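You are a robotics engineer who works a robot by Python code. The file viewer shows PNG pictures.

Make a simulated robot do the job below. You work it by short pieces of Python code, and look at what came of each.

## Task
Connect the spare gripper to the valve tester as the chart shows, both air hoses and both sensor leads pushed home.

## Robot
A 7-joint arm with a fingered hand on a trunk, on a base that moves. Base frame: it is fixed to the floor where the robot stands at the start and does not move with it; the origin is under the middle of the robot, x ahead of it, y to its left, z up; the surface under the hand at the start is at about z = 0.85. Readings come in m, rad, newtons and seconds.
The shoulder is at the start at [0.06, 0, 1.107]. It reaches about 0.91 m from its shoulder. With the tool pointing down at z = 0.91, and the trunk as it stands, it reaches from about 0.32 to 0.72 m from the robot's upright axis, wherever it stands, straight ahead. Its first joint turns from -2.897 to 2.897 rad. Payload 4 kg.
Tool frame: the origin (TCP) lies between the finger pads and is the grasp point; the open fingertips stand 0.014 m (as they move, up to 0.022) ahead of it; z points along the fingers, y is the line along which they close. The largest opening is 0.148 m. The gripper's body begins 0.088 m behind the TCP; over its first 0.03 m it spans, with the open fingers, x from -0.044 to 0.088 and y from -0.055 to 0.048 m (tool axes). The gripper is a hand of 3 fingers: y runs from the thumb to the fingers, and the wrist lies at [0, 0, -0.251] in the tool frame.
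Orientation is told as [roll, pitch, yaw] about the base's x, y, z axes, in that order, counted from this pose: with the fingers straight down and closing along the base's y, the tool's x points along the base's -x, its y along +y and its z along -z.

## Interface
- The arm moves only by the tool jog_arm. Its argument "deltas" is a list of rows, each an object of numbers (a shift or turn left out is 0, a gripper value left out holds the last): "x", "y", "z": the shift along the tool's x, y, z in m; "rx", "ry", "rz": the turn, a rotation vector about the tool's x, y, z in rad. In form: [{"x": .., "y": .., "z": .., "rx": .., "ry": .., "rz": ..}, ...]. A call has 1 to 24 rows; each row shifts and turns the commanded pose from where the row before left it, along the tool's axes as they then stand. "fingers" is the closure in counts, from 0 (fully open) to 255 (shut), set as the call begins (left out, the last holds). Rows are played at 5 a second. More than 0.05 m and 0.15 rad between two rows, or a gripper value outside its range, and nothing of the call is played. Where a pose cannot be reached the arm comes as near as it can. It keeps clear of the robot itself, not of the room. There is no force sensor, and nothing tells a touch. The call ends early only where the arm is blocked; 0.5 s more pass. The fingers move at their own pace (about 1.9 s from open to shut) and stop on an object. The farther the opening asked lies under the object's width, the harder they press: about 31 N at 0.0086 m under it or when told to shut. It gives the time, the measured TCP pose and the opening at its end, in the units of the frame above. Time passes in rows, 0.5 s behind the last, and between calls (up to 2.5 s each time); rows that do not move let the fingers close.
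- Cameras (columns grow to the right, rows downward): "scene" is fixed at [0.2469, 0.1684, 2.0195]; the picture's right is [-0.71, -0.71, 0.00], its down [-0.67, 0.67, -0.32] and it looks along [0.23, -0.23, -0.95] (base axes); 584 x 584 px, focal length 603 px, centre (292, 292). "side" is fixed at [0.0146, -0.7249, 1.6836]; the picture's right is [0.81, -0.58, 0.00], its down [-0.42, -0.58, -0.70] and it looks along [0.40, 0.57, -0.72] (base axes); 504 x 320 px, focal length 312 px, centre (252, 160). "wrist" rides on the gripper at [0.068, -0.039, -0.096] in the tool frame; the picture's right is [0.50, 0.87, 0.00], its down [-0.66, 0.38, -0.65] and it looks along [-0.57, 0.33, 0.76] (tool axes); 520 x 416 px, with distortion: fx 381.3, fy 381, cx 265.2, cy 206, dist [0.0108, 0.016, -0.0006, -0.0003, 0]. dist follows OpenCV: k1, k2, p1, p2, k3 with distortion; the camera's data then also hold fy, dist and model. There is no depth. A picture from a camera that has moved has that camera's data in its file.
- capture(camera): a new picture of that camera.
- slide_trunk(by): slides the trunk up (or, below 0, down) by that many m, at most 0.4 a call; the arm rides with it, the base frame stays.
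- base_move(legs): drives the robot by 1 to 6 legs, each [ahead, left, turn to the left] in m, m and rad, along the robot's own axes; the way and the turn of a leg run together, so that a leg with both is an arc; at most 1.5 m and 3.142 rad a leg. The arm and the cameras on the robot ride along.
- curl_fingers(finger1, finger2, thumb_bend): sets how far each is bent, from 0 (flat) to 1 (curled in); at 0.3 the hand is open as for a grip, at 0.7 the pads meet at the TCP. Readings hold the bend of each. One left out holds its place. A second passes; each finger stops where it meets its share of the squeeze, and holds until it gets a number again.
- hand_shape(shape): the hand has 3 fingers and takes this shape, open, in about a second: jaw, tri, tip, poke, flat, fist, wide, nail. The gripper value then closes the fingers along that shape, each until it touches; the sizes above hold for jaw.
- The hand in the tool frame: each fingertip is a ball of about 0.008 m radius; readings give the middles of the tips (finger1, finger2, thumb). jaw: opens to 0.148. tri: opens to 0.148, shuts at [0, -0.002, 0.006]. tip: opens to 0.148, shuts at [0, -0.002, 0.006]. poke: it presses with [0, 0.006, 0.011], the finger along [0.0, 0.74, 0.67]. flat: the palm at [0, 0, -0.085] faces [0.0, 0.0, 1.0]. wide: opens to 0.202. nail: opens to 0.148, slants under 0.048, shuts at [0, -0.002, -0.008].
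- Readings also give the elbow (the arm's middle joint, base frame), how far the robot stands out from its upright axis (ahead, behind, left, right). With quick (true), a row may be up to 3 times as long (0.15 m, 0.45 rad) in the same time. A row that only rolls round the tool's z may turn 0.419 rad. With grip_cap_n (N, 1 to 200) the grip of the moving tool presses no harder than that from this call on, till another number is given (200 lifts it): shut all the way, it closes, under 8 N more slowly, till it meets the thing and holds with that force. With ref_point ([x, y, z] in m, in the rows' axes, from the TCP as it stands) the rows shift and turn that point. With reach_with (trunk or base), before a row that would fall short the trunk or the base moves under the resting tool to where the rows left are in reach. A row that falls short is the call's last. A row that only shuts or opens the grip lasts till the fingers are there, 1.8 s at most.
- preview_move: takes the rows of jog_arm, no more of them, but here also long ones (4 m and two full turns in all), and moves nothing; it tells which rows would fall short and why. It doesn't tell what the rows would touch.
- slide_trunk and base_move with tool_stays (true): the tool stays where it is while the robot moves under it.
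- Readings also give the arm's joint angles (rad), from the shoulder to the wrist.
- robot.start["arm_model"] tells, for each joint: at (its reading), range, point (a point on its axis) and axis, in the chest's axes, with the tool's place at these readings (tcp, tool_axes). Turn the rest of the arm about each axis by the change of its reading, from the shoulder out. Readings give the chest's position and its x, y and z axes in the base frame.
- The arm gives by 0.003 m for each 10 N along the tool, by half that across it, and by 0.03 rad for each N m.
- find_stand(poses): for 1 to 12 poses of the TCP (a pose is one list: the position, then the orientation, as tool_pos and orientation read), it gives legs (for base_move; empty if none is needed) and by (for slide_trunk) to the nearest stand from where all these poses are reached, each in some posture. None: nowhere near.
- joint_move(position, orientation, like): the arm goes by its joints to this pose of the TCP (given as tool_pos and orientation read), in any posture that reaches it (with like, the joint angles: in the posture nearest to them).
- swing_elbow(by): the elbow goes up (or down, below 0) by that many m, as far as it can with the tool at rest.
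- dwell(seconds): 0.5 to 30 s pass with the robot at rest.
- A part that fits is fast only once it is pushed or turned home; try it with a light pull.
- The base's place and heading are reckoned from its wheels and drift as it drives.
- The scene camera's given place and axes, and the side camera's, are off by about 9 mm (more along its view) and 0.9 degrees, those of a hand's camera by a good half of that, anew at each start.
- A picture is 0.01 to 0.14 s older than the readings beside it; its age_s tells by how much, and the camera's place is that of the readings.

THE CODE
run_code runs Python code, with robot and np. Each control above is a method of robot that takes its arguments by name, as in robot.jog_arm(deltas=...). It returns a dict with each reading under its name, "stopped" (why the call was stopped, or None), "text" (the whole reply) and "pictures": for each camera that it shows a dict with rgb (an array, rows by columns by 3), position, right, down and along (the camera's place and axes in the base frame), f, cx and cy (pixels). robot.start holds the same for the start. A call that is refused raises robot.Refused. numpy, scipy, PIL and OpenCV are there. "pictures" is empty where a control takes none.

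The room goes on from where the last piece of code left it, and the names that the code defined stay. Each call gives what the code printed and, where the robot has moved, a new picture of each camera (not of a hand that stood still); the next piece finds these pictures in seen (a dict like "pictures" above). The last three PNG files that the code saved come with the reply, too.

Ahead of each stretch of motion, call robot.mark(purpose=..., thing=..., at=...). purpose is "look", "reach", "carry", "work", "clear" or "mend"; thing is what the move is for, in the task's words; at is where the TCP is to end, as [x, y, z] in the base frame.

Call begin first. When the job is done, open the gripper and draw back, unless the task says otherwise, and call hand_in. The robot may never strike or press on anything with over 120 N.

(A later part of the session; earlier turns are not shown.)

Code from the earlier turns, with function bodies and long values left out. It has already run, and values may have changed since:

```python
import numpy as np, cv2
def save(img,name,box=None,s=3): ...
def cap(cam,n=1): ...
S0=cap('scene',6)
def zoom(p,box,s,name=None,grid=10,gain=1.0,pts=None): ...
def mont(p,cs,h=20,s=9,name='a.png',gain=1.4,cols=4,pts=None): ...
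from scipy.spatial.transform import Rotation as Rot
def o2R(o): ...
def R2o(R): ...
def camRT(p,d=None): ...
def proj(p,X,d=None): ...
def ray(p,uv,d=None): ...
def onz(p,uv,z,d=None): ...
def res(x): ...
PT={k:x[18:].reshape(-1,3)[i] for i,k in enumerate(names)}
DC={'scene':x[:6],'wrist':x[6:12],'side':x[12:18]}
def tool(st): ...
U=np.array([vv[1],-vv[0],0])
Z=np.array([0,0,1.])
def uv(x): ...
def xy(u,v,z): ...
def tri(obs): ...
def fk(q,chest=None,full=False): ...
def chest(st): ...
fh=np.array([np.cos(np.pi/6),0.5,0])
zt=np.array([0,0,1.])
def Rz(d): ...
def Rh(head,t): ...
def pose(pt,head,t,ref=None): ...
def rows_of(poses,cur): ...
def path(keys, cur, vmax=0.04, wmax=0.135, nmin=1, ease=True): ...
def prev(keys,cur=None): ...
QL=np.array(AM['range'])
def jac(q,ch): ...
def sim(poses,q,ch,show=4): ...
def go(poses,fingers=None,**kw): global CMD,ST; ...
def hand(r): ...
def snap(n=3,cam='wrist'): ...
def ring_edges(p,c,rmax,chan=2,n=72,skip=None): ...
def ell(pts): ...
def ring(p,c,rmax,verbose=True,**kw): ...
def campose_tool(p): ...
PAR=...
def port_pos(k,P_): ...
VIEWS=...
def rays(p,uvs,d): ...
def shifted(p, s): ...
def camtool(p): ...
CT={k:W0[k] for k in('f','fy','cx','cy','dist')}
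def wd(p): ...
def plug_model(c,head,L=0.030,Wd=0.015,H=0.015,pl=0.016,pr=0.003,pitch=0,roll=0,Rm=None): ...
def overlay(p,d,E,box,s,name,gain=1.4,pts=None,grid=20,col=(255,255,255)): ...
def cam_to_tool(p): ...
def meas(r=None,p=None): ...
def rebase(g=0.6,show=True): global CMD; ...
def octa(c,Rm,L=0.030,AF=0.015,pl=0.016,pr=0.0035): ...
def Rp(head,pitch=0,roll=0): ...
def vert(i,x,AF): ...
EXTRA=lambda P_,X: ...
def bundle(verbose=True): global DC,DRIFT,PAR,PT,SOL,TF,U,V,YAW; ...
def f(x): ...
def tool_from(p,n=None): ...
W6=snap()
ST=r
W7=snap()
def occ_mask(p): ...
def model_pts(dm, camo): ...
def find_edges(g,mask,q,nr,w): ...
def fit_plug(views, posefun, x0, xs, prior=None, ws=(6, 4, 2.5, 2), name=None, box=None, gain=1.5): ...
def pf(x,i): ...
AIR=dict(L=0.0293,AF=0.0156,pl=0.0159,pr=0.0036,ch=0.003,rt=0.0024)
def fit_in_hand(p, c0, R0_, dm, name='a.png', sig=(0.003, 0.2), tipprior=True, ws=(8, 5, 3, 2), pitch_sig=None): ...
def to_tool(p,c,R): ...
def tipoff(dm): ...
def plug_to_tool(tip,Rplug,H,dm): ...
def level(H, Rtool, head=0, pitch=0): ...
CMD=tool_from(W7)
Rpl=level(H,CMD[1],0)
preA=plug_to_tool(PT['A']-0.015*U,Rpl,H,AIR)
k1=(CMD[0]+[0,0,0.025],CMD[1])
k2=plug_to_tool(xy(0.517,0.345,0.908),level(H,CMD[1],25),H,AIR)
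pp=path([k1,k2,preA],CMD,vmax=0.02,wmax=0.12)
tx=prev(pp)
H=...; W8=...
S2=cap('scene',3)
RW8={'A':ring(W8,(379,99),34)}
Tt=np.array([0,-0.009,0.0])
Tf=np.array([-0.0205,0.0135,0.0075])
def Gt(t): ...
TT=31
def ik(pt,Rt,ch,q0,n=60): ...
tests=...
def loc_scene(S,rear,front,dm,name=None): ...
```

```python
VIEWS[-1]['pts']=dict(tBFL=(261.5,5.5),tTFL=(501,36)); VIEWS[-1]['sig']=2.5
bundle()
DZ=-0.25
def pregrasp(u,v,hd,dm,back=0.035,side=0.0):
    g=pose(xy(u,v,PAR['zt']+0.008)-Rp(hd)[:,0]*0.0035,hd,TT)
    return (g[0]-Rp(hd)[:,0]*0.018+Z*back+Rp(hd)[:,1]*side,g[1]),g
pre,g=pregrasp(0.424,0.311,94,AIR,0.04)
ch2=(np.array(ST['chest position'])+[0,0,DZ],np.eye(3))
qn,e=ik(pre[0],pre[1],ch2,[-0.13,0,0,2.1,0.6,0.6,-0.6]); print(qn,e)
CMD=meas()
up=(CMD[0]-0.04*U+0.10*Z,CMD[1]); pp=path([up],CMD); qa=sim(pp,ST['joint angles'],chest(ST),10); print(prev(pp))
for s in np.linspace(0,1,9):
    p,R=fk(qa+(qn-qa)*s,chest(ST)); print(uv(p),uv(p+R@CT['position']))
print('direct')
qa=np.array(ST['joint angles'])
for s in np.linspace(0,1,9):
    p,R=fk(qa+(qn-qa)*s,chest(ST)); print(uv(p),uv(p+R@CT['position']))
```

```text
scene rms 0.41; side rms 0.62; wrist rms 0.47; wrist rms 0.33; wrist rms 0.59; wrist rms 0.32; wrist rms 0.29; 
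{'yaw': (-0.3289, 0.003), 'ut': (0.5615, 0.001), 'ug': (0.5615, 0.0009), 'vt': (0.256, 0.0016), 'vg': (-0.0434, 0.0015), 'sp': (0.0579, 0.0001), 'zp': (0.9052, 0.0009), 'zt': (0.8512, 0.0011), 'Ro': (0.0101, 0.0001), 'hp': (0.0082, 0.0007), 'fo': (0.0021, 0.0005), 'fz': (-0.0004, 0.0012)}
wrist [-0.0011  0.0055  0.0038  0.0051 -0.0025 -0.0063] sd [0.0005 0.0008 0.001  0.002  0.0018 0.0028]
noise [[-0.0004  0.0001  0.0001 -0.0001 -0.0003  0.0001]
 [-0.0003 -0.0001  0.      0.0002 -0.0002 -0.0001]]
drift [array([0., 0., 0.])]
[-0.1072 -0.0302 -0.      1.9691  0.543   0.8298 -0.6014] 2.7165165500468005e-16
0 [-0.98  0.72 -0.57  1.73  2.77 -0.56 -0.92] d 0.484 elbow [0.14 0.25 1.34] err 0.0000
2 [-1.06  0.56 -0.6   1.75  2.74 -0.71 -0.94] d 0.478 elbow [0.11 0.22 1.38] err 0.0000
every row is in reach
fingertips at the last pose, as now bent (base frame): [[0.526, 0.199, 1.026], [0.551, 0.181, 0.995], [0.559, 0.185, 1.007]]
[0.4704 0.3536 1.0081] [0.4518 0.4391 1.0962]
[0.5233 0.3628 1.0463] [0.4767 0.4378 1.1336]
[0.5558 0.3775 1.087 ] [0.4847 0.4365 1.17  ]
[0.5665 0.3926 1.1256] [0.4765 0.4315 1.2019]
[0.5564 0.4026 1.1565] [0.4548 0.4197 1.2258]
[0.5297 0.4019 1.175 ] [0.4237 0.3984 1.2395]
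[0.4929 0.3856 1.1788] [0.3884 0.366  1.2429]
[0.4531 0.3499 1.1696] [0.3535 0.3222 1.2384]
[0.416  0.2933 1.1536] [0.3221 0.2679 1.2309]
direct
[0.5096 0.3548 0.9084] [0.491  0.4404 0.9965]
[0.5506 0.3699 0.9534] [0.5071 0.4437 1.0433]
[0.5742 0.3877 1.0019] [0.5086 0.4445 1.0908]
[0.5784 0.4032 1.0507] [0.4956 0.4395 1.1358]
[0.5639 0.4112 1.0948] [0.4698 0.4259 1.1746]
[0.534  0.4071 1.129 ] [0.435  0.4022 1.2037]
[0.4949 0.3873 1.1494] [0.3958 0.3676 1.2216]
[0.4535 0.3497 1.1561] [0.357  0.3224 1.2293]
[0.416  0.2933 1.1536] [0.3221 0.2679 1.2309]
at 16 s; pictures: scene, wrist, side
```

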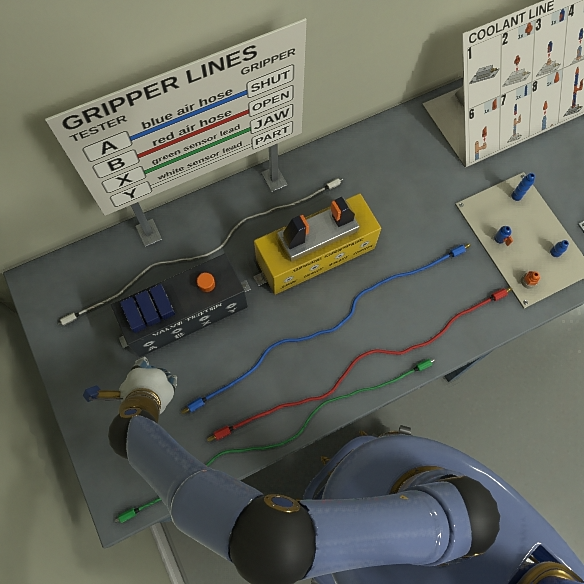

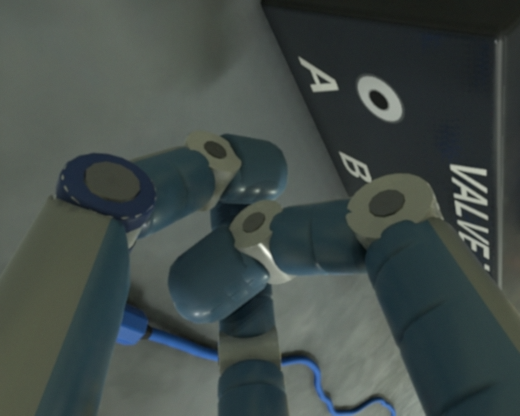

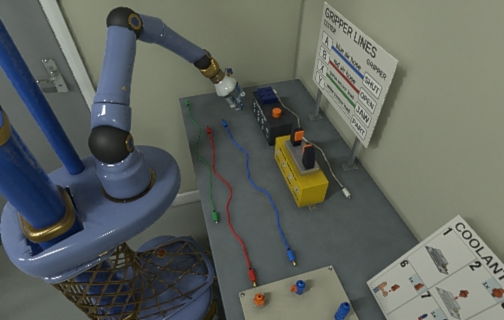

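```python
FL=lambda a:[float(v) for v in a]
robot.mark(purpose='mend',thing='blue air hose, dropped left plug',at=FL(pre[0]))
r=robot.curl_fingers(finger2=0.565,thumb_bend=0.655); ST=r; hand(r)
r=go(pp)
r=robot.joint_move(position=FL(pre[0]-DZ*Z),orientation=FL(R2o(pre[1])),like=FL(qn)); ST=r; print(r['stopped'],r['joint angles'],uv(r['tool_pos']),r['trunk travel left (down, up)'])
if r['stopped'] is None and abs(r['tool_pos'][2]+DZ-pre[0][2])<0.006:
    r=robot.slide_trunk(by=DZ); ST=r; print(r['text'])
    CMD=meas(); print(uv(CMD[0]),uv(pre[0]))
```

```text
width 0.0248 bend [0.95, 0.57, 0.66] tips [[-0.0168, -0.0103, -0.0363], [-0.0275, 0.0163, 0.0065], [0.0001, -0.0104, -0.0007]]
t 18.0 stopped None tcp [0.467  0.3538 1.0082] err mm [-3.4  0.2  0.1] rot [0.001  0.0001 0.0015] q [-0.885, 0.506, -0.353, 1.765, 2.539, -0.759, -0.787]
None [-0.4, -0.04, -0.283, 1.981, 0.531, 0.813, -0.588] [0.4158 0.293  1.155 ] [-0.542, 0.048]
t: 24.1
tool_pos: [0.4883, 0.1434, 0.9049]
orientation: [0.543, 0.245, -1.096]
gripper_width: 0.0247
shape: fingers
bend: [0.95, 0.56, 0.66]
fingertips: [[-0.0168, -0.0103, -0.0363], [-0.0296, 0.0171, 0.0057], [0.0001, -0.0104, -0.0007]]
joint angles: [-0.403, -0.037, -0.284, 1.976, 0.531, 0.815, -0.586]
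elbow: [0.0848, -0.0029, 1.195]
trunk travel left (down, up): [-0.292, 0.298]
robot x, y, heading: [0.0015, 0.0011, 0.001]
stands out: [0.537, 0.285, 0.311, 0.261]
chest position: [0.0002, 0.0003, 0.8572]
chest axes: [[1.0, 0.0, 0.0], [0.0, 1.0, -0.0001], [0.0, 0.0001, 1.0]]
[0.4164 0.2937 0.9046] [0.416  0.2933 0.9037]
at 24 s; pictures: scene, wrist, side
```

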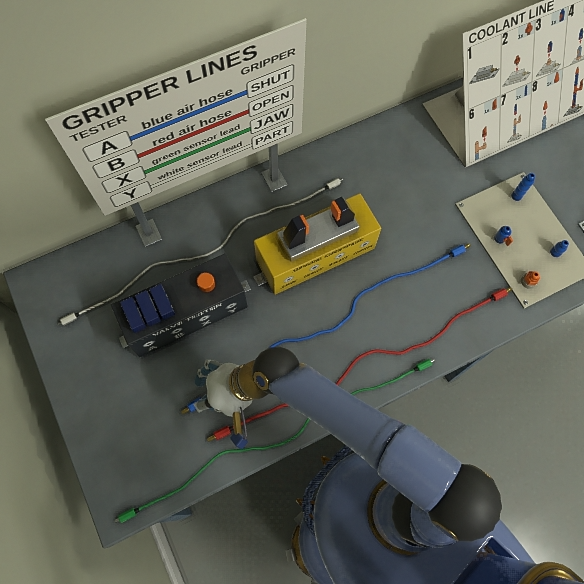

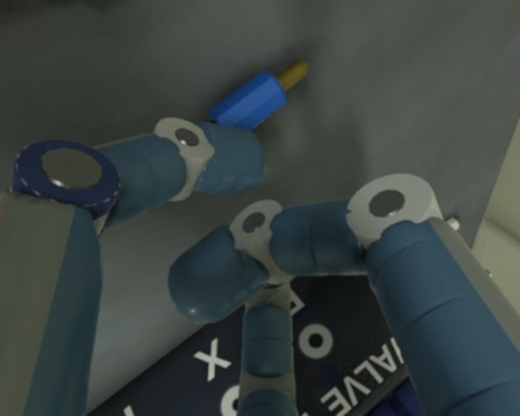

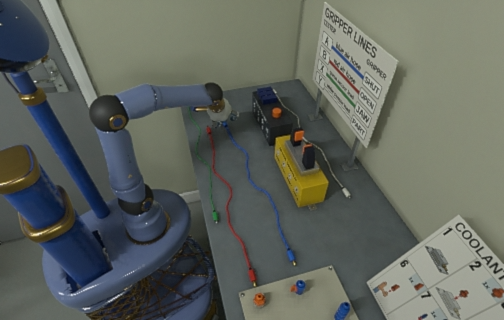

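```python
def loc_wrist(p,x0,dm,name='a.png',ws=(8,5,3,2),roll0=0):
    zc=PAR['zt']+dm['AF']/2
    pf=lambda x,i:(xy(x[0],x[1],zc),Rp(x[2],x[4],x[3]),dm)
    x,sd,rms,n=fit_plug([(p,p,DC['wrist'],occ_mask(p))],pf,list(x0[:3])+[roll0,0],[1e-3,1e-3,1,1,1],prior=lambda x:[(x[3]-roll0)/10,x[4]/1.0],ws=ws,name=name)
    print('plug',x,'sd',sd,'rms %.2f'%rms,n); return x
W9=snap(); x=loc_wrist(W9,(0.424,0.311,94),AIR)
Tt=np.array([0,-0.0102,-0.0005]); Tf=np.array([-0.0195,0.0128,0.007]); PIN=(Tt+Tf)/2
def grasp_pose(x,dm,gap=0.0007,h=0.008,back=0.004):
    Rq=Rp(x[2]); return pose(xy(x[0],x[1],PAR['zt']+h)-Rq[:,0]*back+Rq[:,1]*(dm['AF']/2+0.008+gap),x[2],TT,ref=Tt)
g=grasp_pose(x,AIR); T=np.array(ST['fingertips']); print([uv(g[0]+g[1]@a) for a in T])
```

```text
plug [ 0.4252  0.3117 95.4056 -1.598   0.8255] sd [0.0001 0.0001 0.4013 0.7051 0.4888] rms 0.59 84
[array([0.4138, 0.2762, 0.8846]), array([0.4498, 0.3039, 0.8598]), array([0.4089, 0.306 , 0.8593])]
at 24 s; pictures: a.png
```

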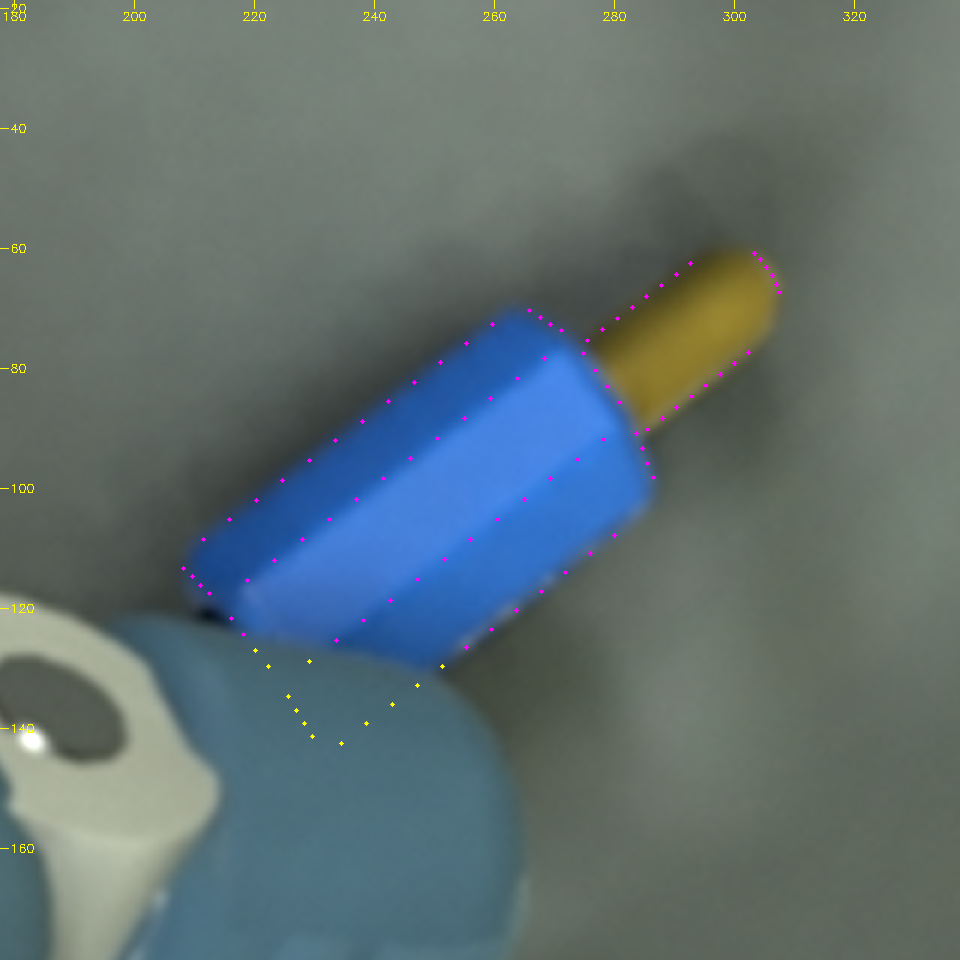

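```python
def descend(p,x,dm,thing,purpose='reach',**kw):
    global CMD
    CMD=tool_from(p); g=grasp_pose(x,dm,**kw); Lq=Rp(x[2])[:,1]
    ks=[(g[0]+0.014*Z+0.0035*Lq,g[1]),(g[0]+0.003*Z+0.002*Lq,g[1]),g]
    robot.mark(purpose=purpose,thing=thing,at=FL(g[0]))
    r=go(path(ks,CMD,vmax=0.011,wmax=0.06)); hand(r); return g
def report(p,x,dm):
    pt,Rt=tool_from(p); T=np.array(p['st']['fingertips'])[1:]; c=xy(x[0],x[1],PAR['zt']+dm['AF']/2)
    print('finger2, thumb in plug frame mm',np.round((pt+T@Rt.T-c)@Rp(x[2])*1e3,1).tolist())
g=descend(W9,x,AIR,'blue air hose, dropped left plug','mend')
W10=snap(); x=loc_wrist(W10,x,AIR); report(W10,x,AIR)
```

```text
t 25.8 stopped None tcp [0.4137 0.3093 0.864 ] err mm [-2.7 -2.5  0.2] rot [-0.0043 -0.0015  0.0007] q [-0.412, 0.031, -0.265, 2.033, 0.611, 0.719, -0.648]
width 0.0231 bend [0.95, 0.57, 0.66] tips [[-0.0168, -0.0103, -0.0363], [-0.0278, 0.017, 0.0045], [0.001, -0.0091, -0.002]]
plug [ 0.4245  0.3104 93.1979 -3.5358  0.0157] sd [0.0003 0.0001 0.6298 1.4292 0.4706] rms 1.00 55
finger2, thumb in plug frame mm [[-9.7, -22.1, 2.2], [-5.3, 17.1, 2.2]]
at 26 s; pictures: scene, wrist, side, a.png
```

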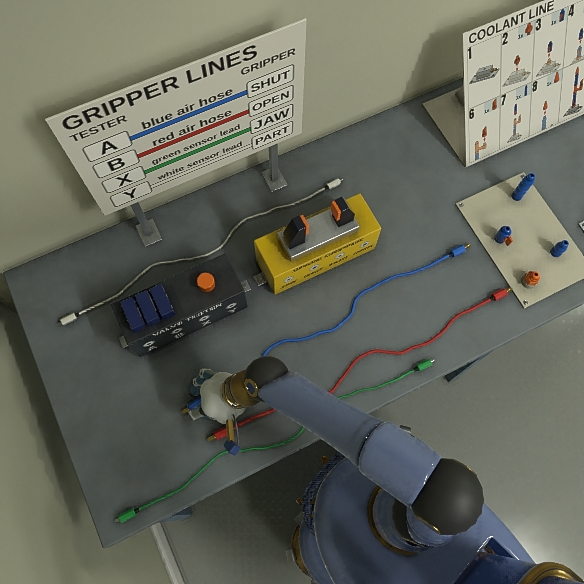

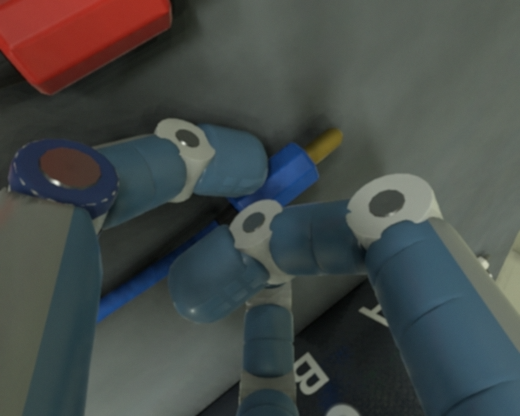

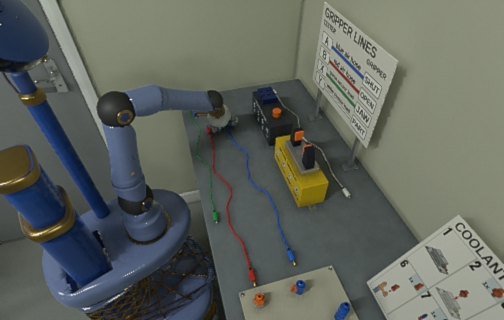

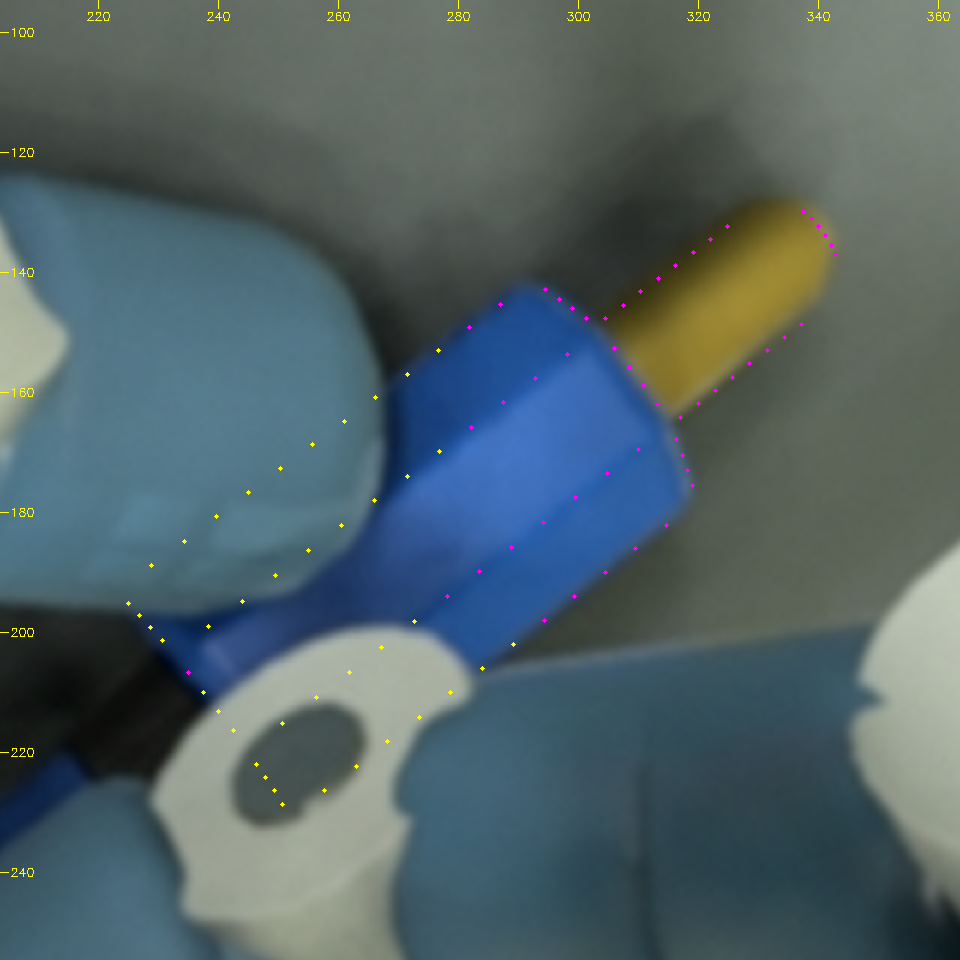

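```python
r=robot.curl_fingers(finger2=0.69); ST=r; hand(r)
W11=snap(); T=np.array(r['fingertips']); print(np.linalg.norm(T[1]-T[2]))
c0,Rr=to_tool(W11,xy(x[0],x[1],PAR['zt']+0.0078)+Rp(x[2])[:,1]*0.002,Rp(x[2],0,0))
H=fit_in_hand(W11,c0,Rr,AIR,tipprior=False,sig=(0.001,0.2))
```

```text
width 0.025 bend [0.95, 0.6, 0.66] tips [[-0.0168, -0.0103, -0.0363], [-0.02, 0.0151, 0.0076], [0.0004, -0.0107, 0.0001]]
0.03373499666518436
shift mm [ 2.7 -5.6 -1.7] deg [-3.8 -1.4  2.1] sd [0.6 1.4 1.1] [1.4 0.7 1. ] rms 0.86 64
 world centre [0.4279 0.3133 0.8573] head 95.3 pitch 1.3 tips in plug frame mm [[-6.6, -13.0, 3.9], [-7.2, 20.7, 4.9]]
at 27 s; pictures: scene, wrist, side, a.png
```

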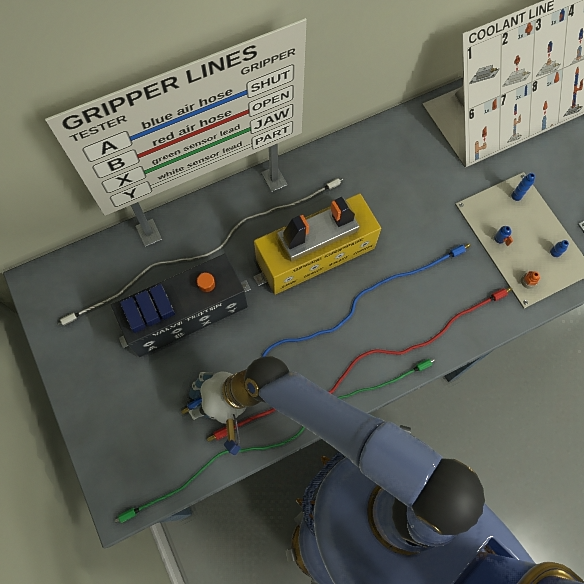

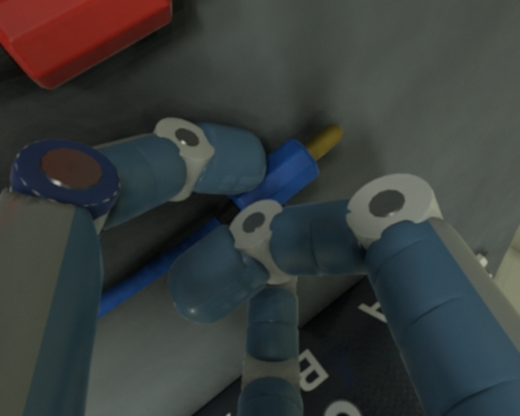

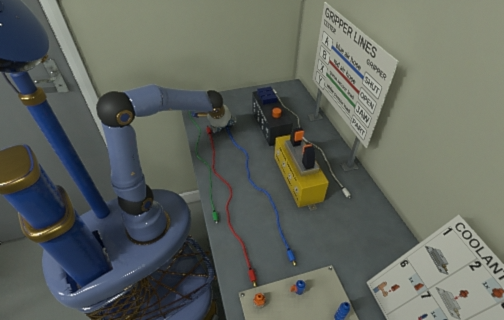

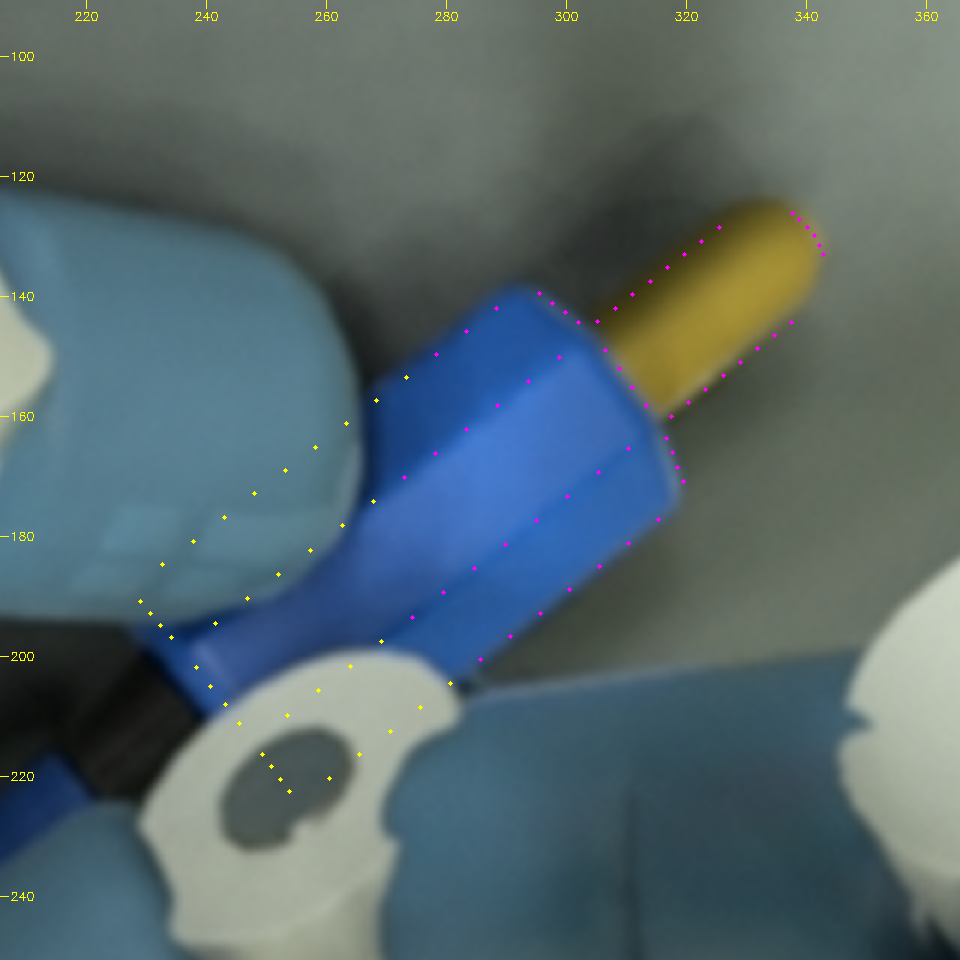

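```python
H=fit_in_hand(W11,c0,Rr,AIR,name=None)
CMD=tool_from(W11)
robot.mark(purpose='carry',thing='blue air hose plug to tester port A',at=FL(PT['A']-0.03*U))
k1=(CMD[0]+[0,0,0.03],CMD[1])
r=go(path([k1],CMD,vmax=0.008)); hand(r)
W12=snap(); H=fit_in_hand(W12,*H,AIR)
```

```text
shift mm [ 1.4 -2.6  0.6] deg [-2.3 -0.6  0.8] sd [0.4 0.8 0.6] [1.3 0.6 0.7] rms 0.87 67
 world centre [0.425  0.3118 0.8596] head 94.0 pitch 0.6 tips in plug frame mm [[-5.0, -16.0, 1.7], [-6.4, 17.7, 1.8]]
t 28.0 stopped None tcp [0.4145 0.3109 0.8922] err mm [-0.9  1.4 -3.7] rot [-0.0039  0.0063  0.0044] q [-0.414, 0.003, -0.262, 1.969, 0.548, 0.792, -0.567]
width 0.025 bend [0.95, 0.62, 0.66] tips [[-0.0168, -0.0103, -0.0363], [-0.0184, 0.0106, 0.0083], [0.0004, -0.0107, 0.0001]]
shift mm [-4.4  2.8  1.1] deg [-6.1  2.5  1.2] sd [0.7 1.  1.4] [5.6 8.6 7.7] rms 0.29 15
 world centre [0.4223 0.307  0.8874] head 95.1 pitch -2.2 tips in plug frame mm [[-1.5, -14.3, -3.2], [-1.8, 14.8, 2.2]]
at 28 s; pictures: scene, wrist, side, a.png
```

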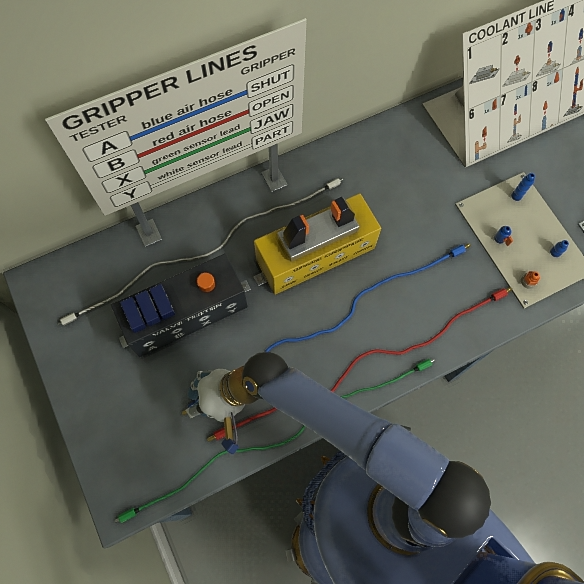

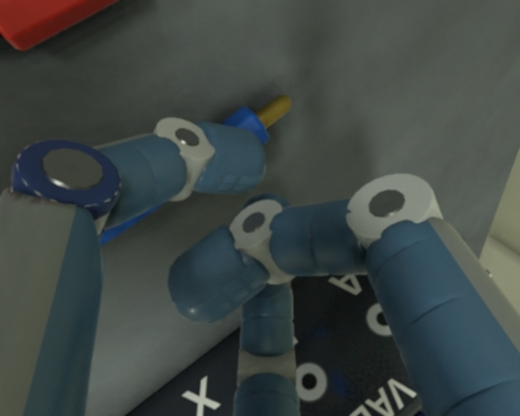

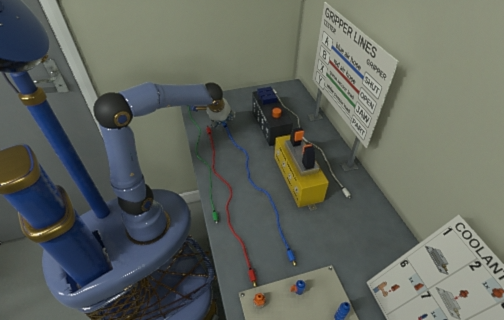

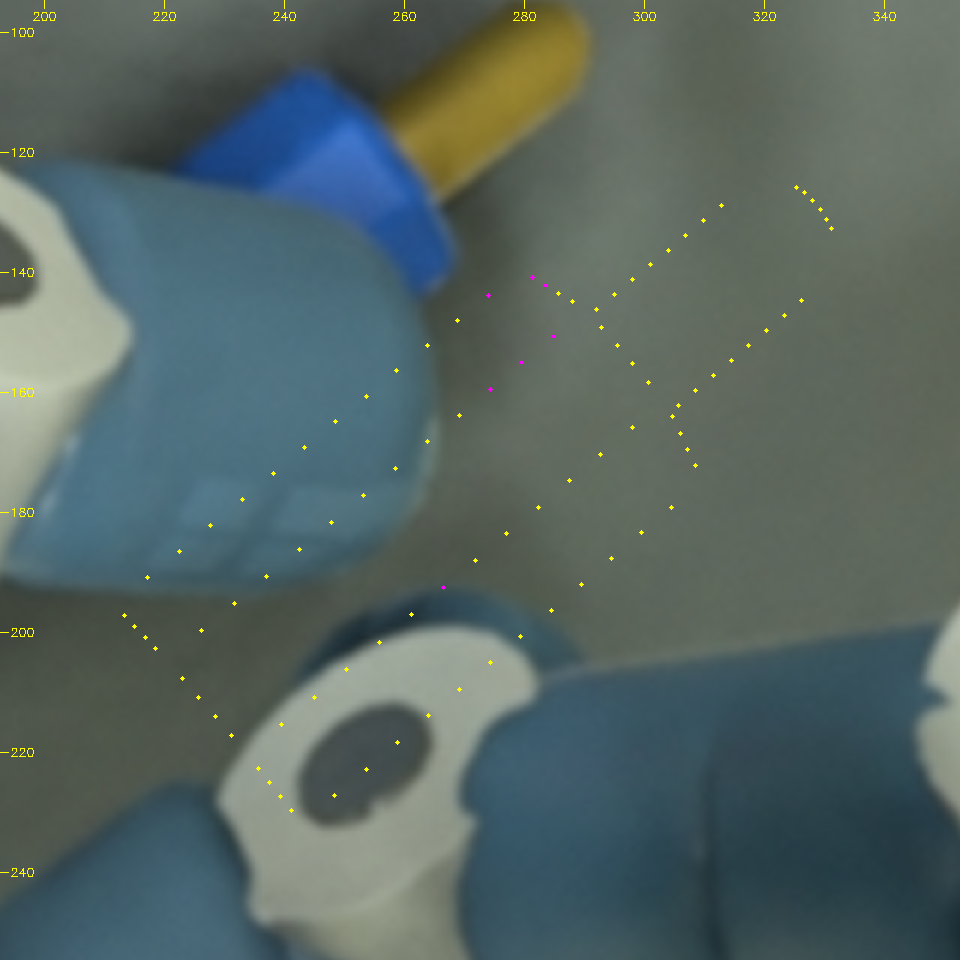

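```python
for nm,w in (('W6',W6),('W7',W7),('W9',W9),('W10',W10),('W11',W11),('W12',W12)):
    T=np.array(w['st']['fingertips'])[1:]; a,Ra=tool_from(w); b,Rb=tool(w['st']); c,Rc=fk(w['st']['joint angles'],chest(w['st']))
    print(nm,'cam',uv(a),'read',uv(b),'fk',uv(c),'tips z',((a+T@Ra.T)[:,2]+(b+T@Rb.T)[:,2])/2)
# finger1 knuckles from the discs on its camera-side face
n1=np.array([0.5,-0.866,0])
for q in ((387,202.5),(254,222)):
    t,v=ray(CT,q,DC['wrist']); X=t+v*(0.0100-t@n1)/(v@n1); print('f1 joint r,z',X@fh,X[2])
for q in ((65,168),(184,137)):
    t,v=ray(CT,q,DC['wrist']); X=t+v*(0.0100-t[0])/v[0]; print('thumb joint',X)
x=loc_wrist(W12,(0.425,0.3115,95),AIR)
```

```text
W6 cam [0.4619 0.3085 0.8682] read [0.4625 0.3082 0.8673] fk [0.4626 0.3079 0.8676] tips z [0.8604 0.8593]
W7 cam [0.4616 0.3073 0.8683] read [0.4623 0.3062 0.8679] fk [0.4603 0.3061 0.8675] tips z [0.8601 0.8654]
W9 cam [0.417  0.294  0.9043] read [0.4158 0.2934 0.9049] fk [0.4162 0.2945 0.9044] tips z [0.9013 0.9   ]
W10 cam [0.4151 0.3093 0.8638] read [0.4137 0.3093 0.864 ] fk [0.4145 0.3107 0.8632] tips z [0.8614 0.8613]
W11 cam [0.4154 0.3094 0.8659] read [0.4156 0.3091 0.865 ] fk [0.4152 0.3096 0.864 ] tips z [0.8615 0.8602]
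W12 cam [0.4153 0.3092 0.8928] read [0.4145 0.3109 0.8922] fk [0.4148 0.3113 0.8922] tips z [0.886  0.8873]
f1 joint r,z 0.03138001643200106 -0.040976350332040536
f1 joint r,z 0.0012667869293448873 -0.03059238138805348
thumb joint [ 0.01   -0.0479 -0.0419]
thumb joint [ 0.01   -0.0302 -0.0159]
plug [ 0.4236  0.3094 94.6269 -0.1294 -0.0474] sd [0.0003 0.0001 0.6487 1.8246 0.5286] rms 0.57 44
at 28 s; pictures: a.png
```

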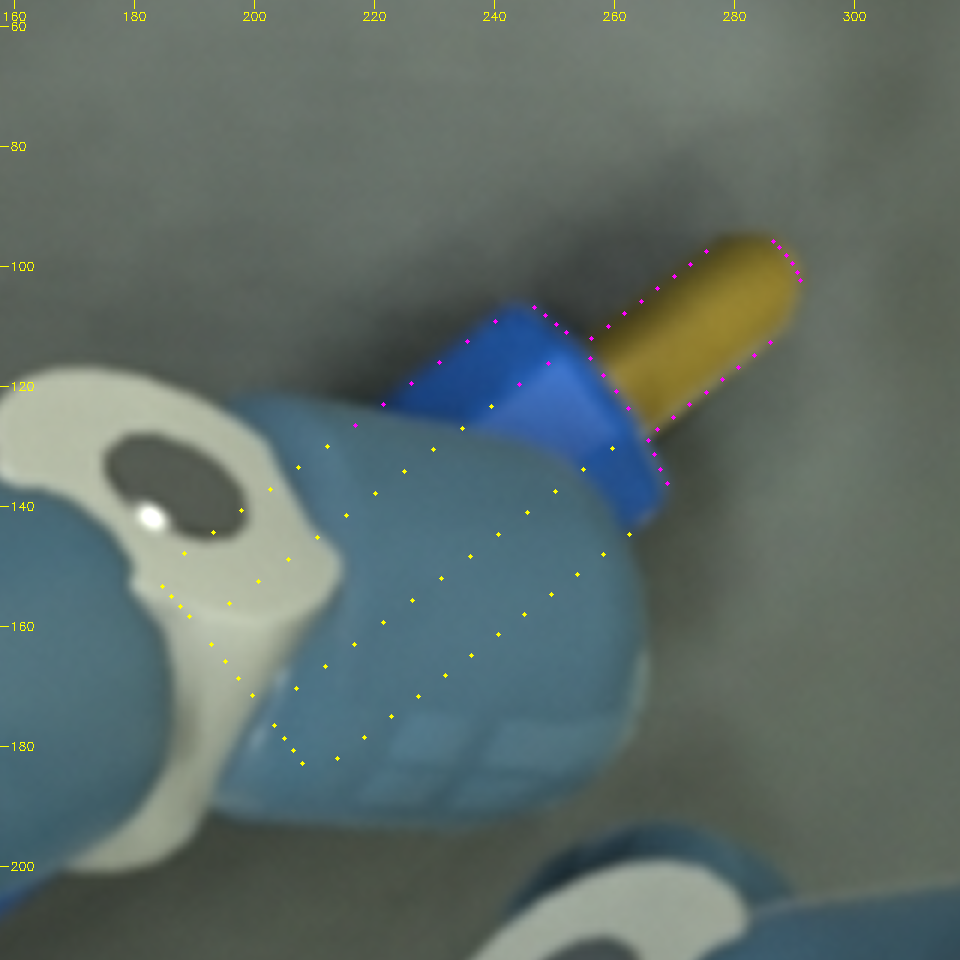

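```python
Tf=np.array([-0.0200,0.0138,0.008]); PIN=(Tt+Tf)/2; TT=32
def grasp_pose(x,dm,gap=0.0012,zth=0.8613,back=0.005):
    Rq=Rp(x[2]); return pose(xy(x[0],x[1],zth)-Rq[:,0]*back+Rq[:,1]*(dm['AF']/2+0.008+gap),x[2],TT,ref=Tt)
robot.mark(purpose='mend',thing='blue air hose, left plug',at=FL(grasp_pose(x,AIR)[0]))
r=robot.curl_fingers(finger2=0.57); ST=r; hand(r)
g=descend(W12,x,AIR,'blue air hose, left plug','mend')
W13=snap(); x=loc_wrist(W13,x,AIR); report(W13,x,AIR)
def tipz(w):
    T=np.array(w['st']['fingertips'])[1:]; a,Ra=tool_from(w); b,Rb=tool(w['st']); print('tips z',((a+T@Ra.T)[:,2]+(b+T@Rb.T)[:,2])/2)
tipz(W13)
```

```text
width 0.025 bend [0.95, 0.56, 0.66] tips [[-0.0168, -0.0103, -0.0363], [-0.0294, 0.0161, 0.0053], [0.0004, -0.0107, 0.0001]]
t 30.0 stopped None tcp [0.4161 0.3102 0.8654] err mm [ 1.8  1.9 -0.7] rot [0.0047 0.0013 0.0031] q [-0.408, 0.012, -0.262, 2.061, 0.644, 0.679, -0.654]
width 0.025 bend [0.95, 0.56, 0.66] tips [[-0.0168, -0.0103, -0.0363], [-0.0294, 0.0161, 0.0053], [0.0004, -0.0107, 0.0001]]
plug [ 0.4213  0.3093 91.599  41.2967 -0.6621] sd [0.0002 0.0001 0.6083 1.357  0.4675] rms 1.26 57
finger2, thumb in plug frame mm [[-9.8, -26.1, 1.6], [-4.3, 13.9, -0.0]]
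tips z [0.861  0.8595]
at 30 s; pictures: scene, wrist, side, a.png
```

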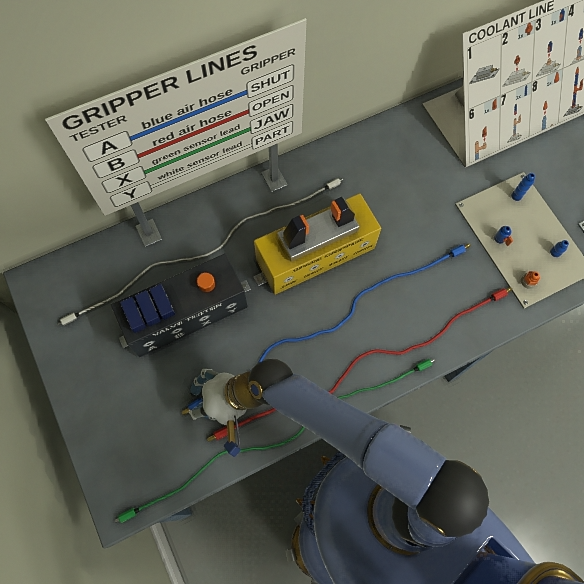

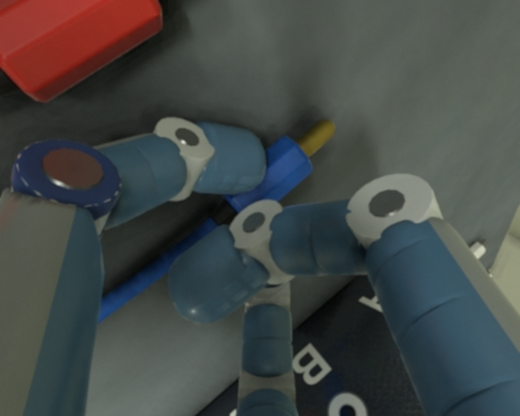

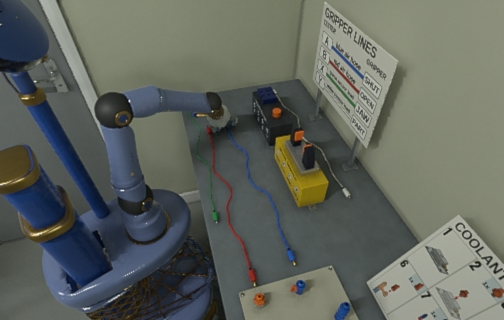

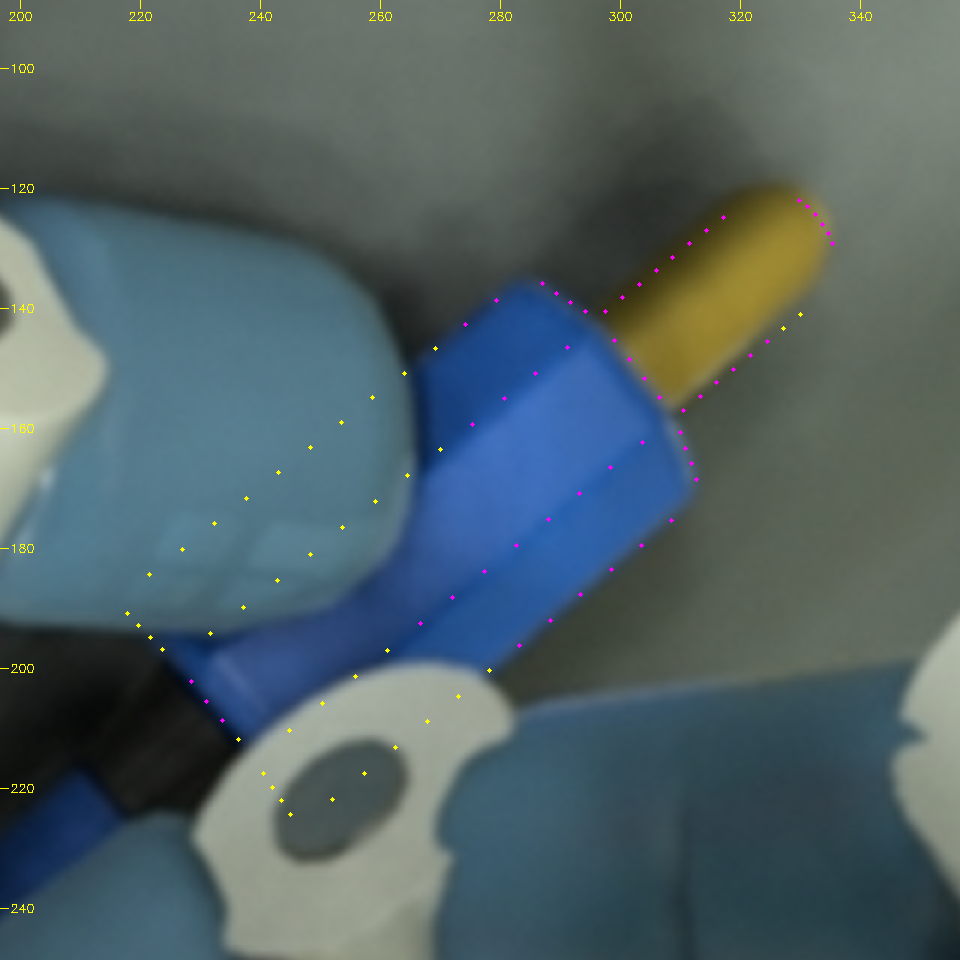

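```python
r=robot.curl_fingers(finger2=0.69); ST=r; hand(r)
W14=snap(); T=np.array(r['fingertips']); print(np.linalg.norm(T[1]-T[2])); tipz(W14)
c0,Rr=to_tool(W14,xy(x[0],x[1],PAR['zt']+0.0078),Rp(x[2],0,0))
H=fit_in_hand(W14,c0,Rr,AIR)
```

```text
width 0.0234 bend [0.95, 0.65, 0.63] tips [[-0.0168, -0.0103, -0.0363], [-0.012, 0.0096, 0.01], [-0.0004, -0.0139, -0.0022]]
0.028907611454424942
tips z [0.8591 0.8601]
shift mm [ 2.7 -7.  -4.8] deg [0.1 5.7 8.7] sd [0.4 1.1 0.9] [1.1 1.2 1.6] rms 1.53 66
 world centre [0.4282 0.3122 0.8542] head 100.3 pitch -5.7 tips in plug frame mm [[-1.8, -3.8, 3.8], [-7.1, 24.6, 4.0]]
at 32 s; pictures: scene, wrist, side, a.png
```

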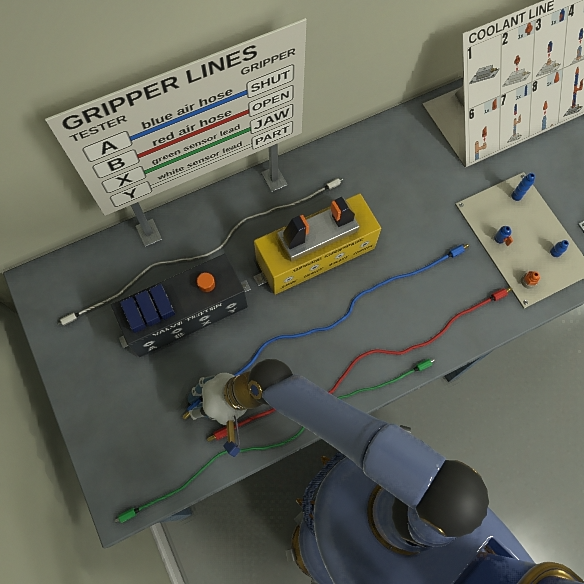

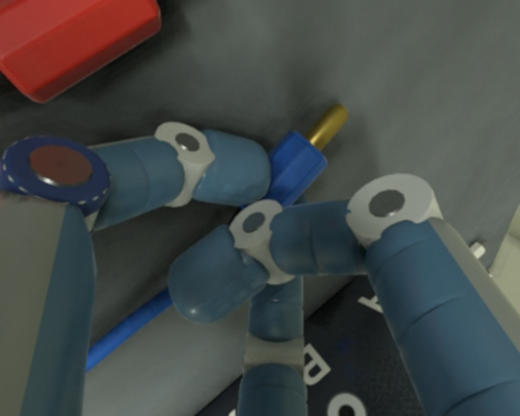

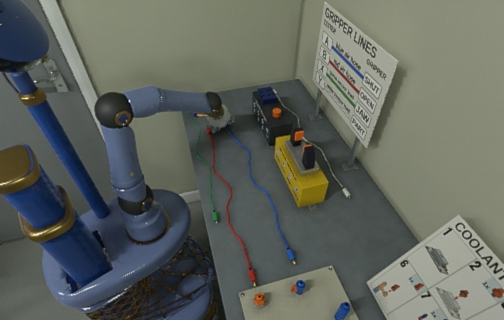

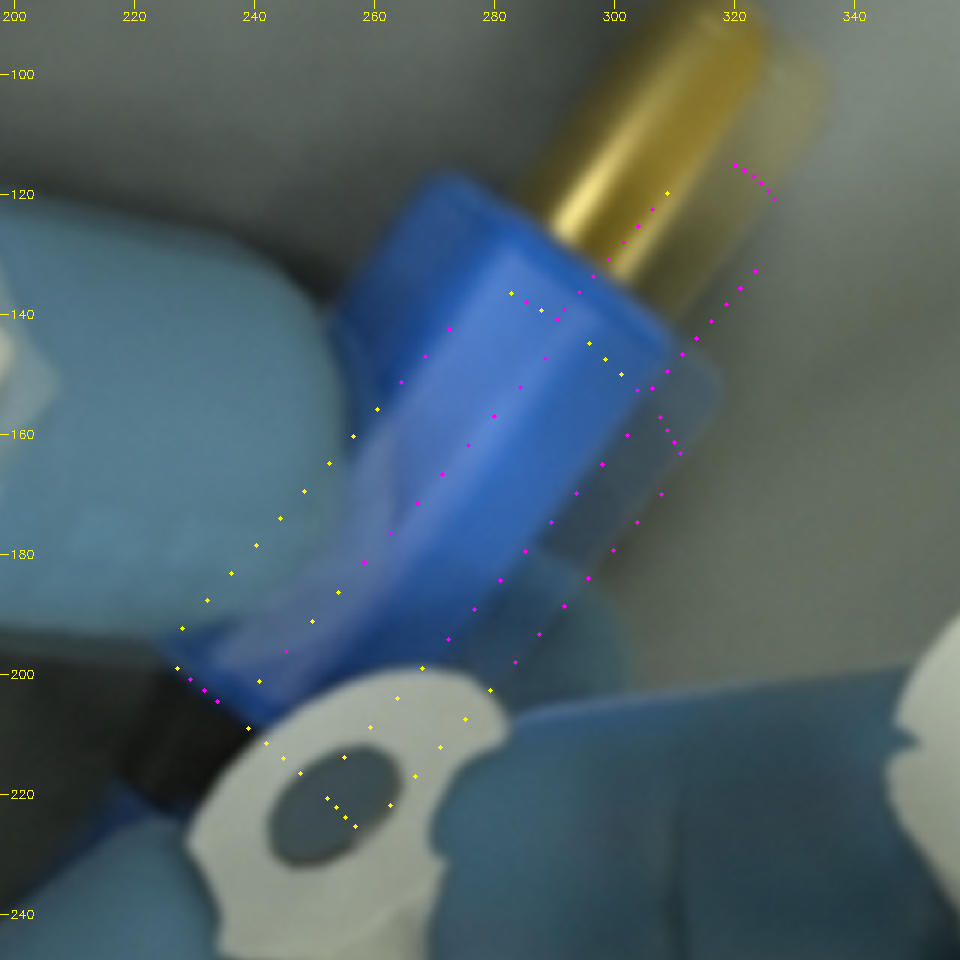

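```python
r=robot.dwell(seconds=0.5); ST=r; hand(r)
W15=snap(); T=np.array(r['fingertips']); print(np.linalg.norm(T[1]-T[2])); tipz(W15)
zoom(W15,(150,60,400,380),3.5,'b.png',20,1.5)
```

```text
width 0.0181 bend [0.95, 0.64, 0.82] tips [[-0.0179, -0.0089, -0.0362], [-0.0123, 0.0106, 0.0102], [-0.0004, 0.004, -0.013]]
0.026896282270975666
tips z [0.8609 0.8796]
at 32 s; pictures: scene, wrist, side, b.png
```

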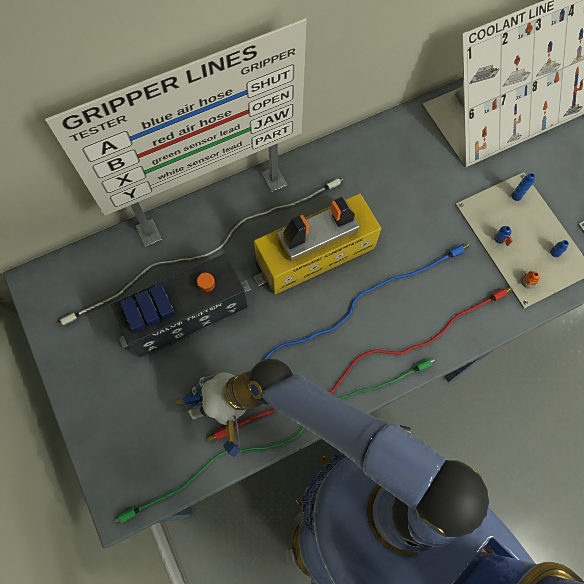

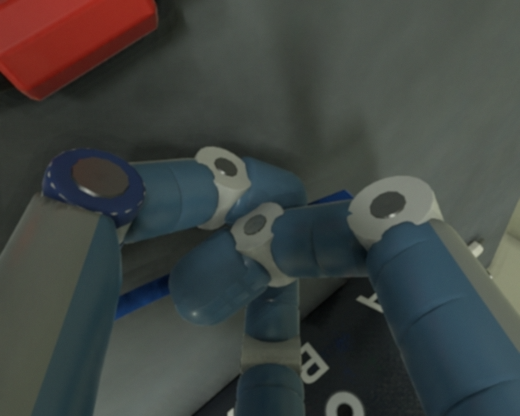

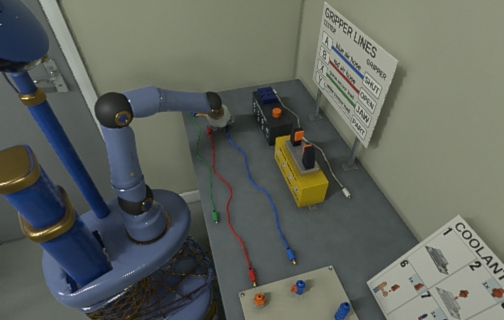

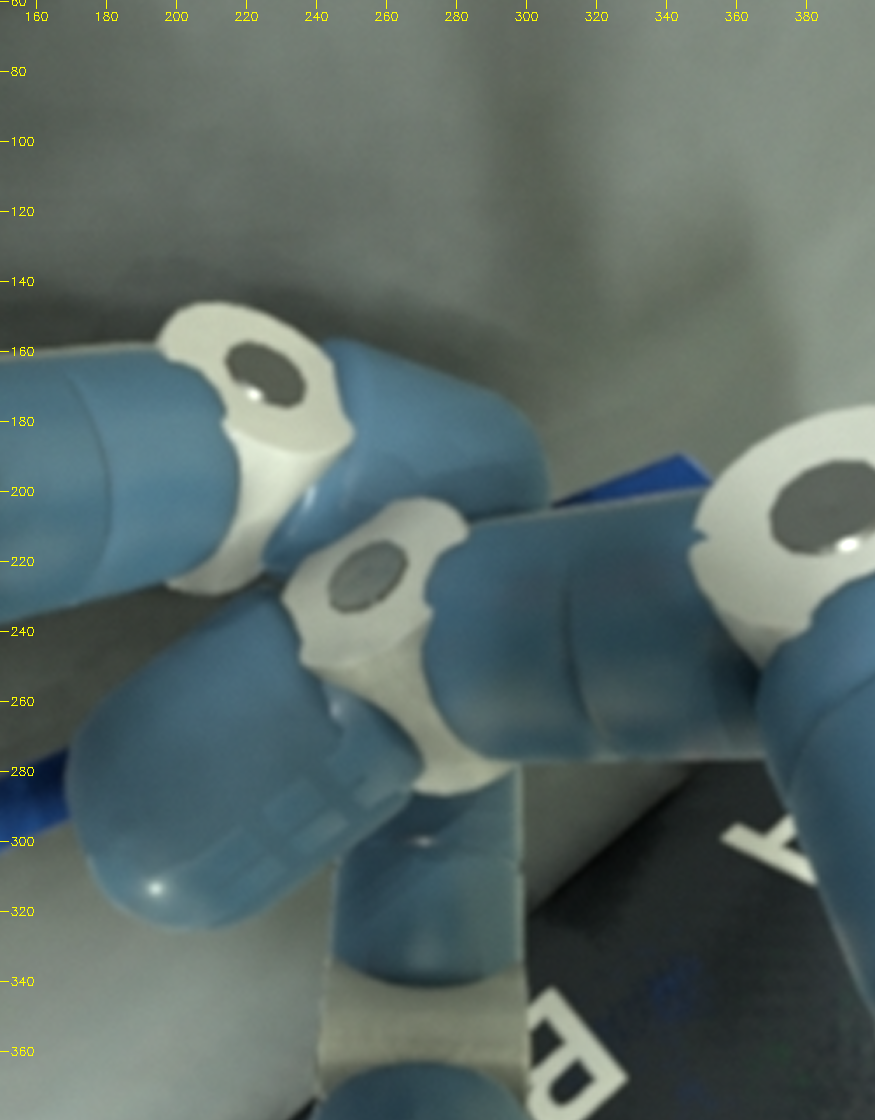

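```python
# new pinch: finger1 + finger2, pin along the tool's +y, thumb tucked behind
def Gt(t):
    t=np.radians(t); F=np.array([0,np.cos(t),np.sin(t)]); Up=np.array([0,np.sin(t),-np.cos(t)]); return np.array([F,np.cross(Up,F),Up]).T
TT=21; PIN=np.array([0,0.0100,0.006])
pre=pose(xy(0.430,0.295,0.905),92,TT)
robot.mark(purpose='mend',thing='blue air hose, left plug',at=FL(pre[0]))
r=robot.curl_fingers(finger2=0.56,thumb_bend=0.76); ST=r; hand(r)
CMD=meas()
pp=path([(CMD[0]+0.03*Z,CMD[1]),pre],CMD,vmax=0.015,wmax=0.12); q=sim(pp,ST['joint angles'],chest(ST),4); tx=prev(pp); print(tx)
if tx.startswith('every'):
    r=go(pp,fingers=190,grip_cap_n=18); hand(r)
```

```text
width 0.024 bend [0.95, 0.55, 0.72] tips [[-0.0167, -0.01, -0.0373], [-0.0301, 0.0184, 0.0087], [0.0002, 0.0003, -0.0028]]
0 [-0.41  0.   -0.26  2.04  0.62  0.7  -0.62] d 0.408 elbow [0.09 0.04 1.19] err 0.0000
4 [-0.39  0.04 -0.28  1.88  0.54  0.93 -0.82] d 0.449 elbow [0.1  0.04 1.19] err 0.0000
8 [-0.36  0.15 -0.28  1.69  0.45  1.17 -1.22] d 0.492 elbow [0.13 0.06 1.19] err 0.0000
10 [-0.34  0.17 -0.28  1.65  0.41  1.22 -1.32] d 0.503 elbow [0.14 0.07 1.18] err 0.0000
every row is in reach
fingertips at the last pose, as now bent (base frame): [[0.508, 0.103, 0.939], [0.532, 0.14, 0.907], [0.497, 0.128, 0.911]]
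t 36.3 stopped None tcp [0.4291 0.2831 0.9088] err mm [-1.3 -0.4  1.8] rot [-0.0036  0.0019 -0.002 ] q [-0.33, 0.168, -0.255, 1.648, 0.407, 1.22, -1.312]
width 0.0383 bend [0.6, 0.6, 0.6] tips [[0.023, 0.0131, 0.0058], [-0.0229, 0.0128, 0.0058], [0.0003, -0.0277, 0.007]]
at 36 s; pictures: scene, wrist, side
```

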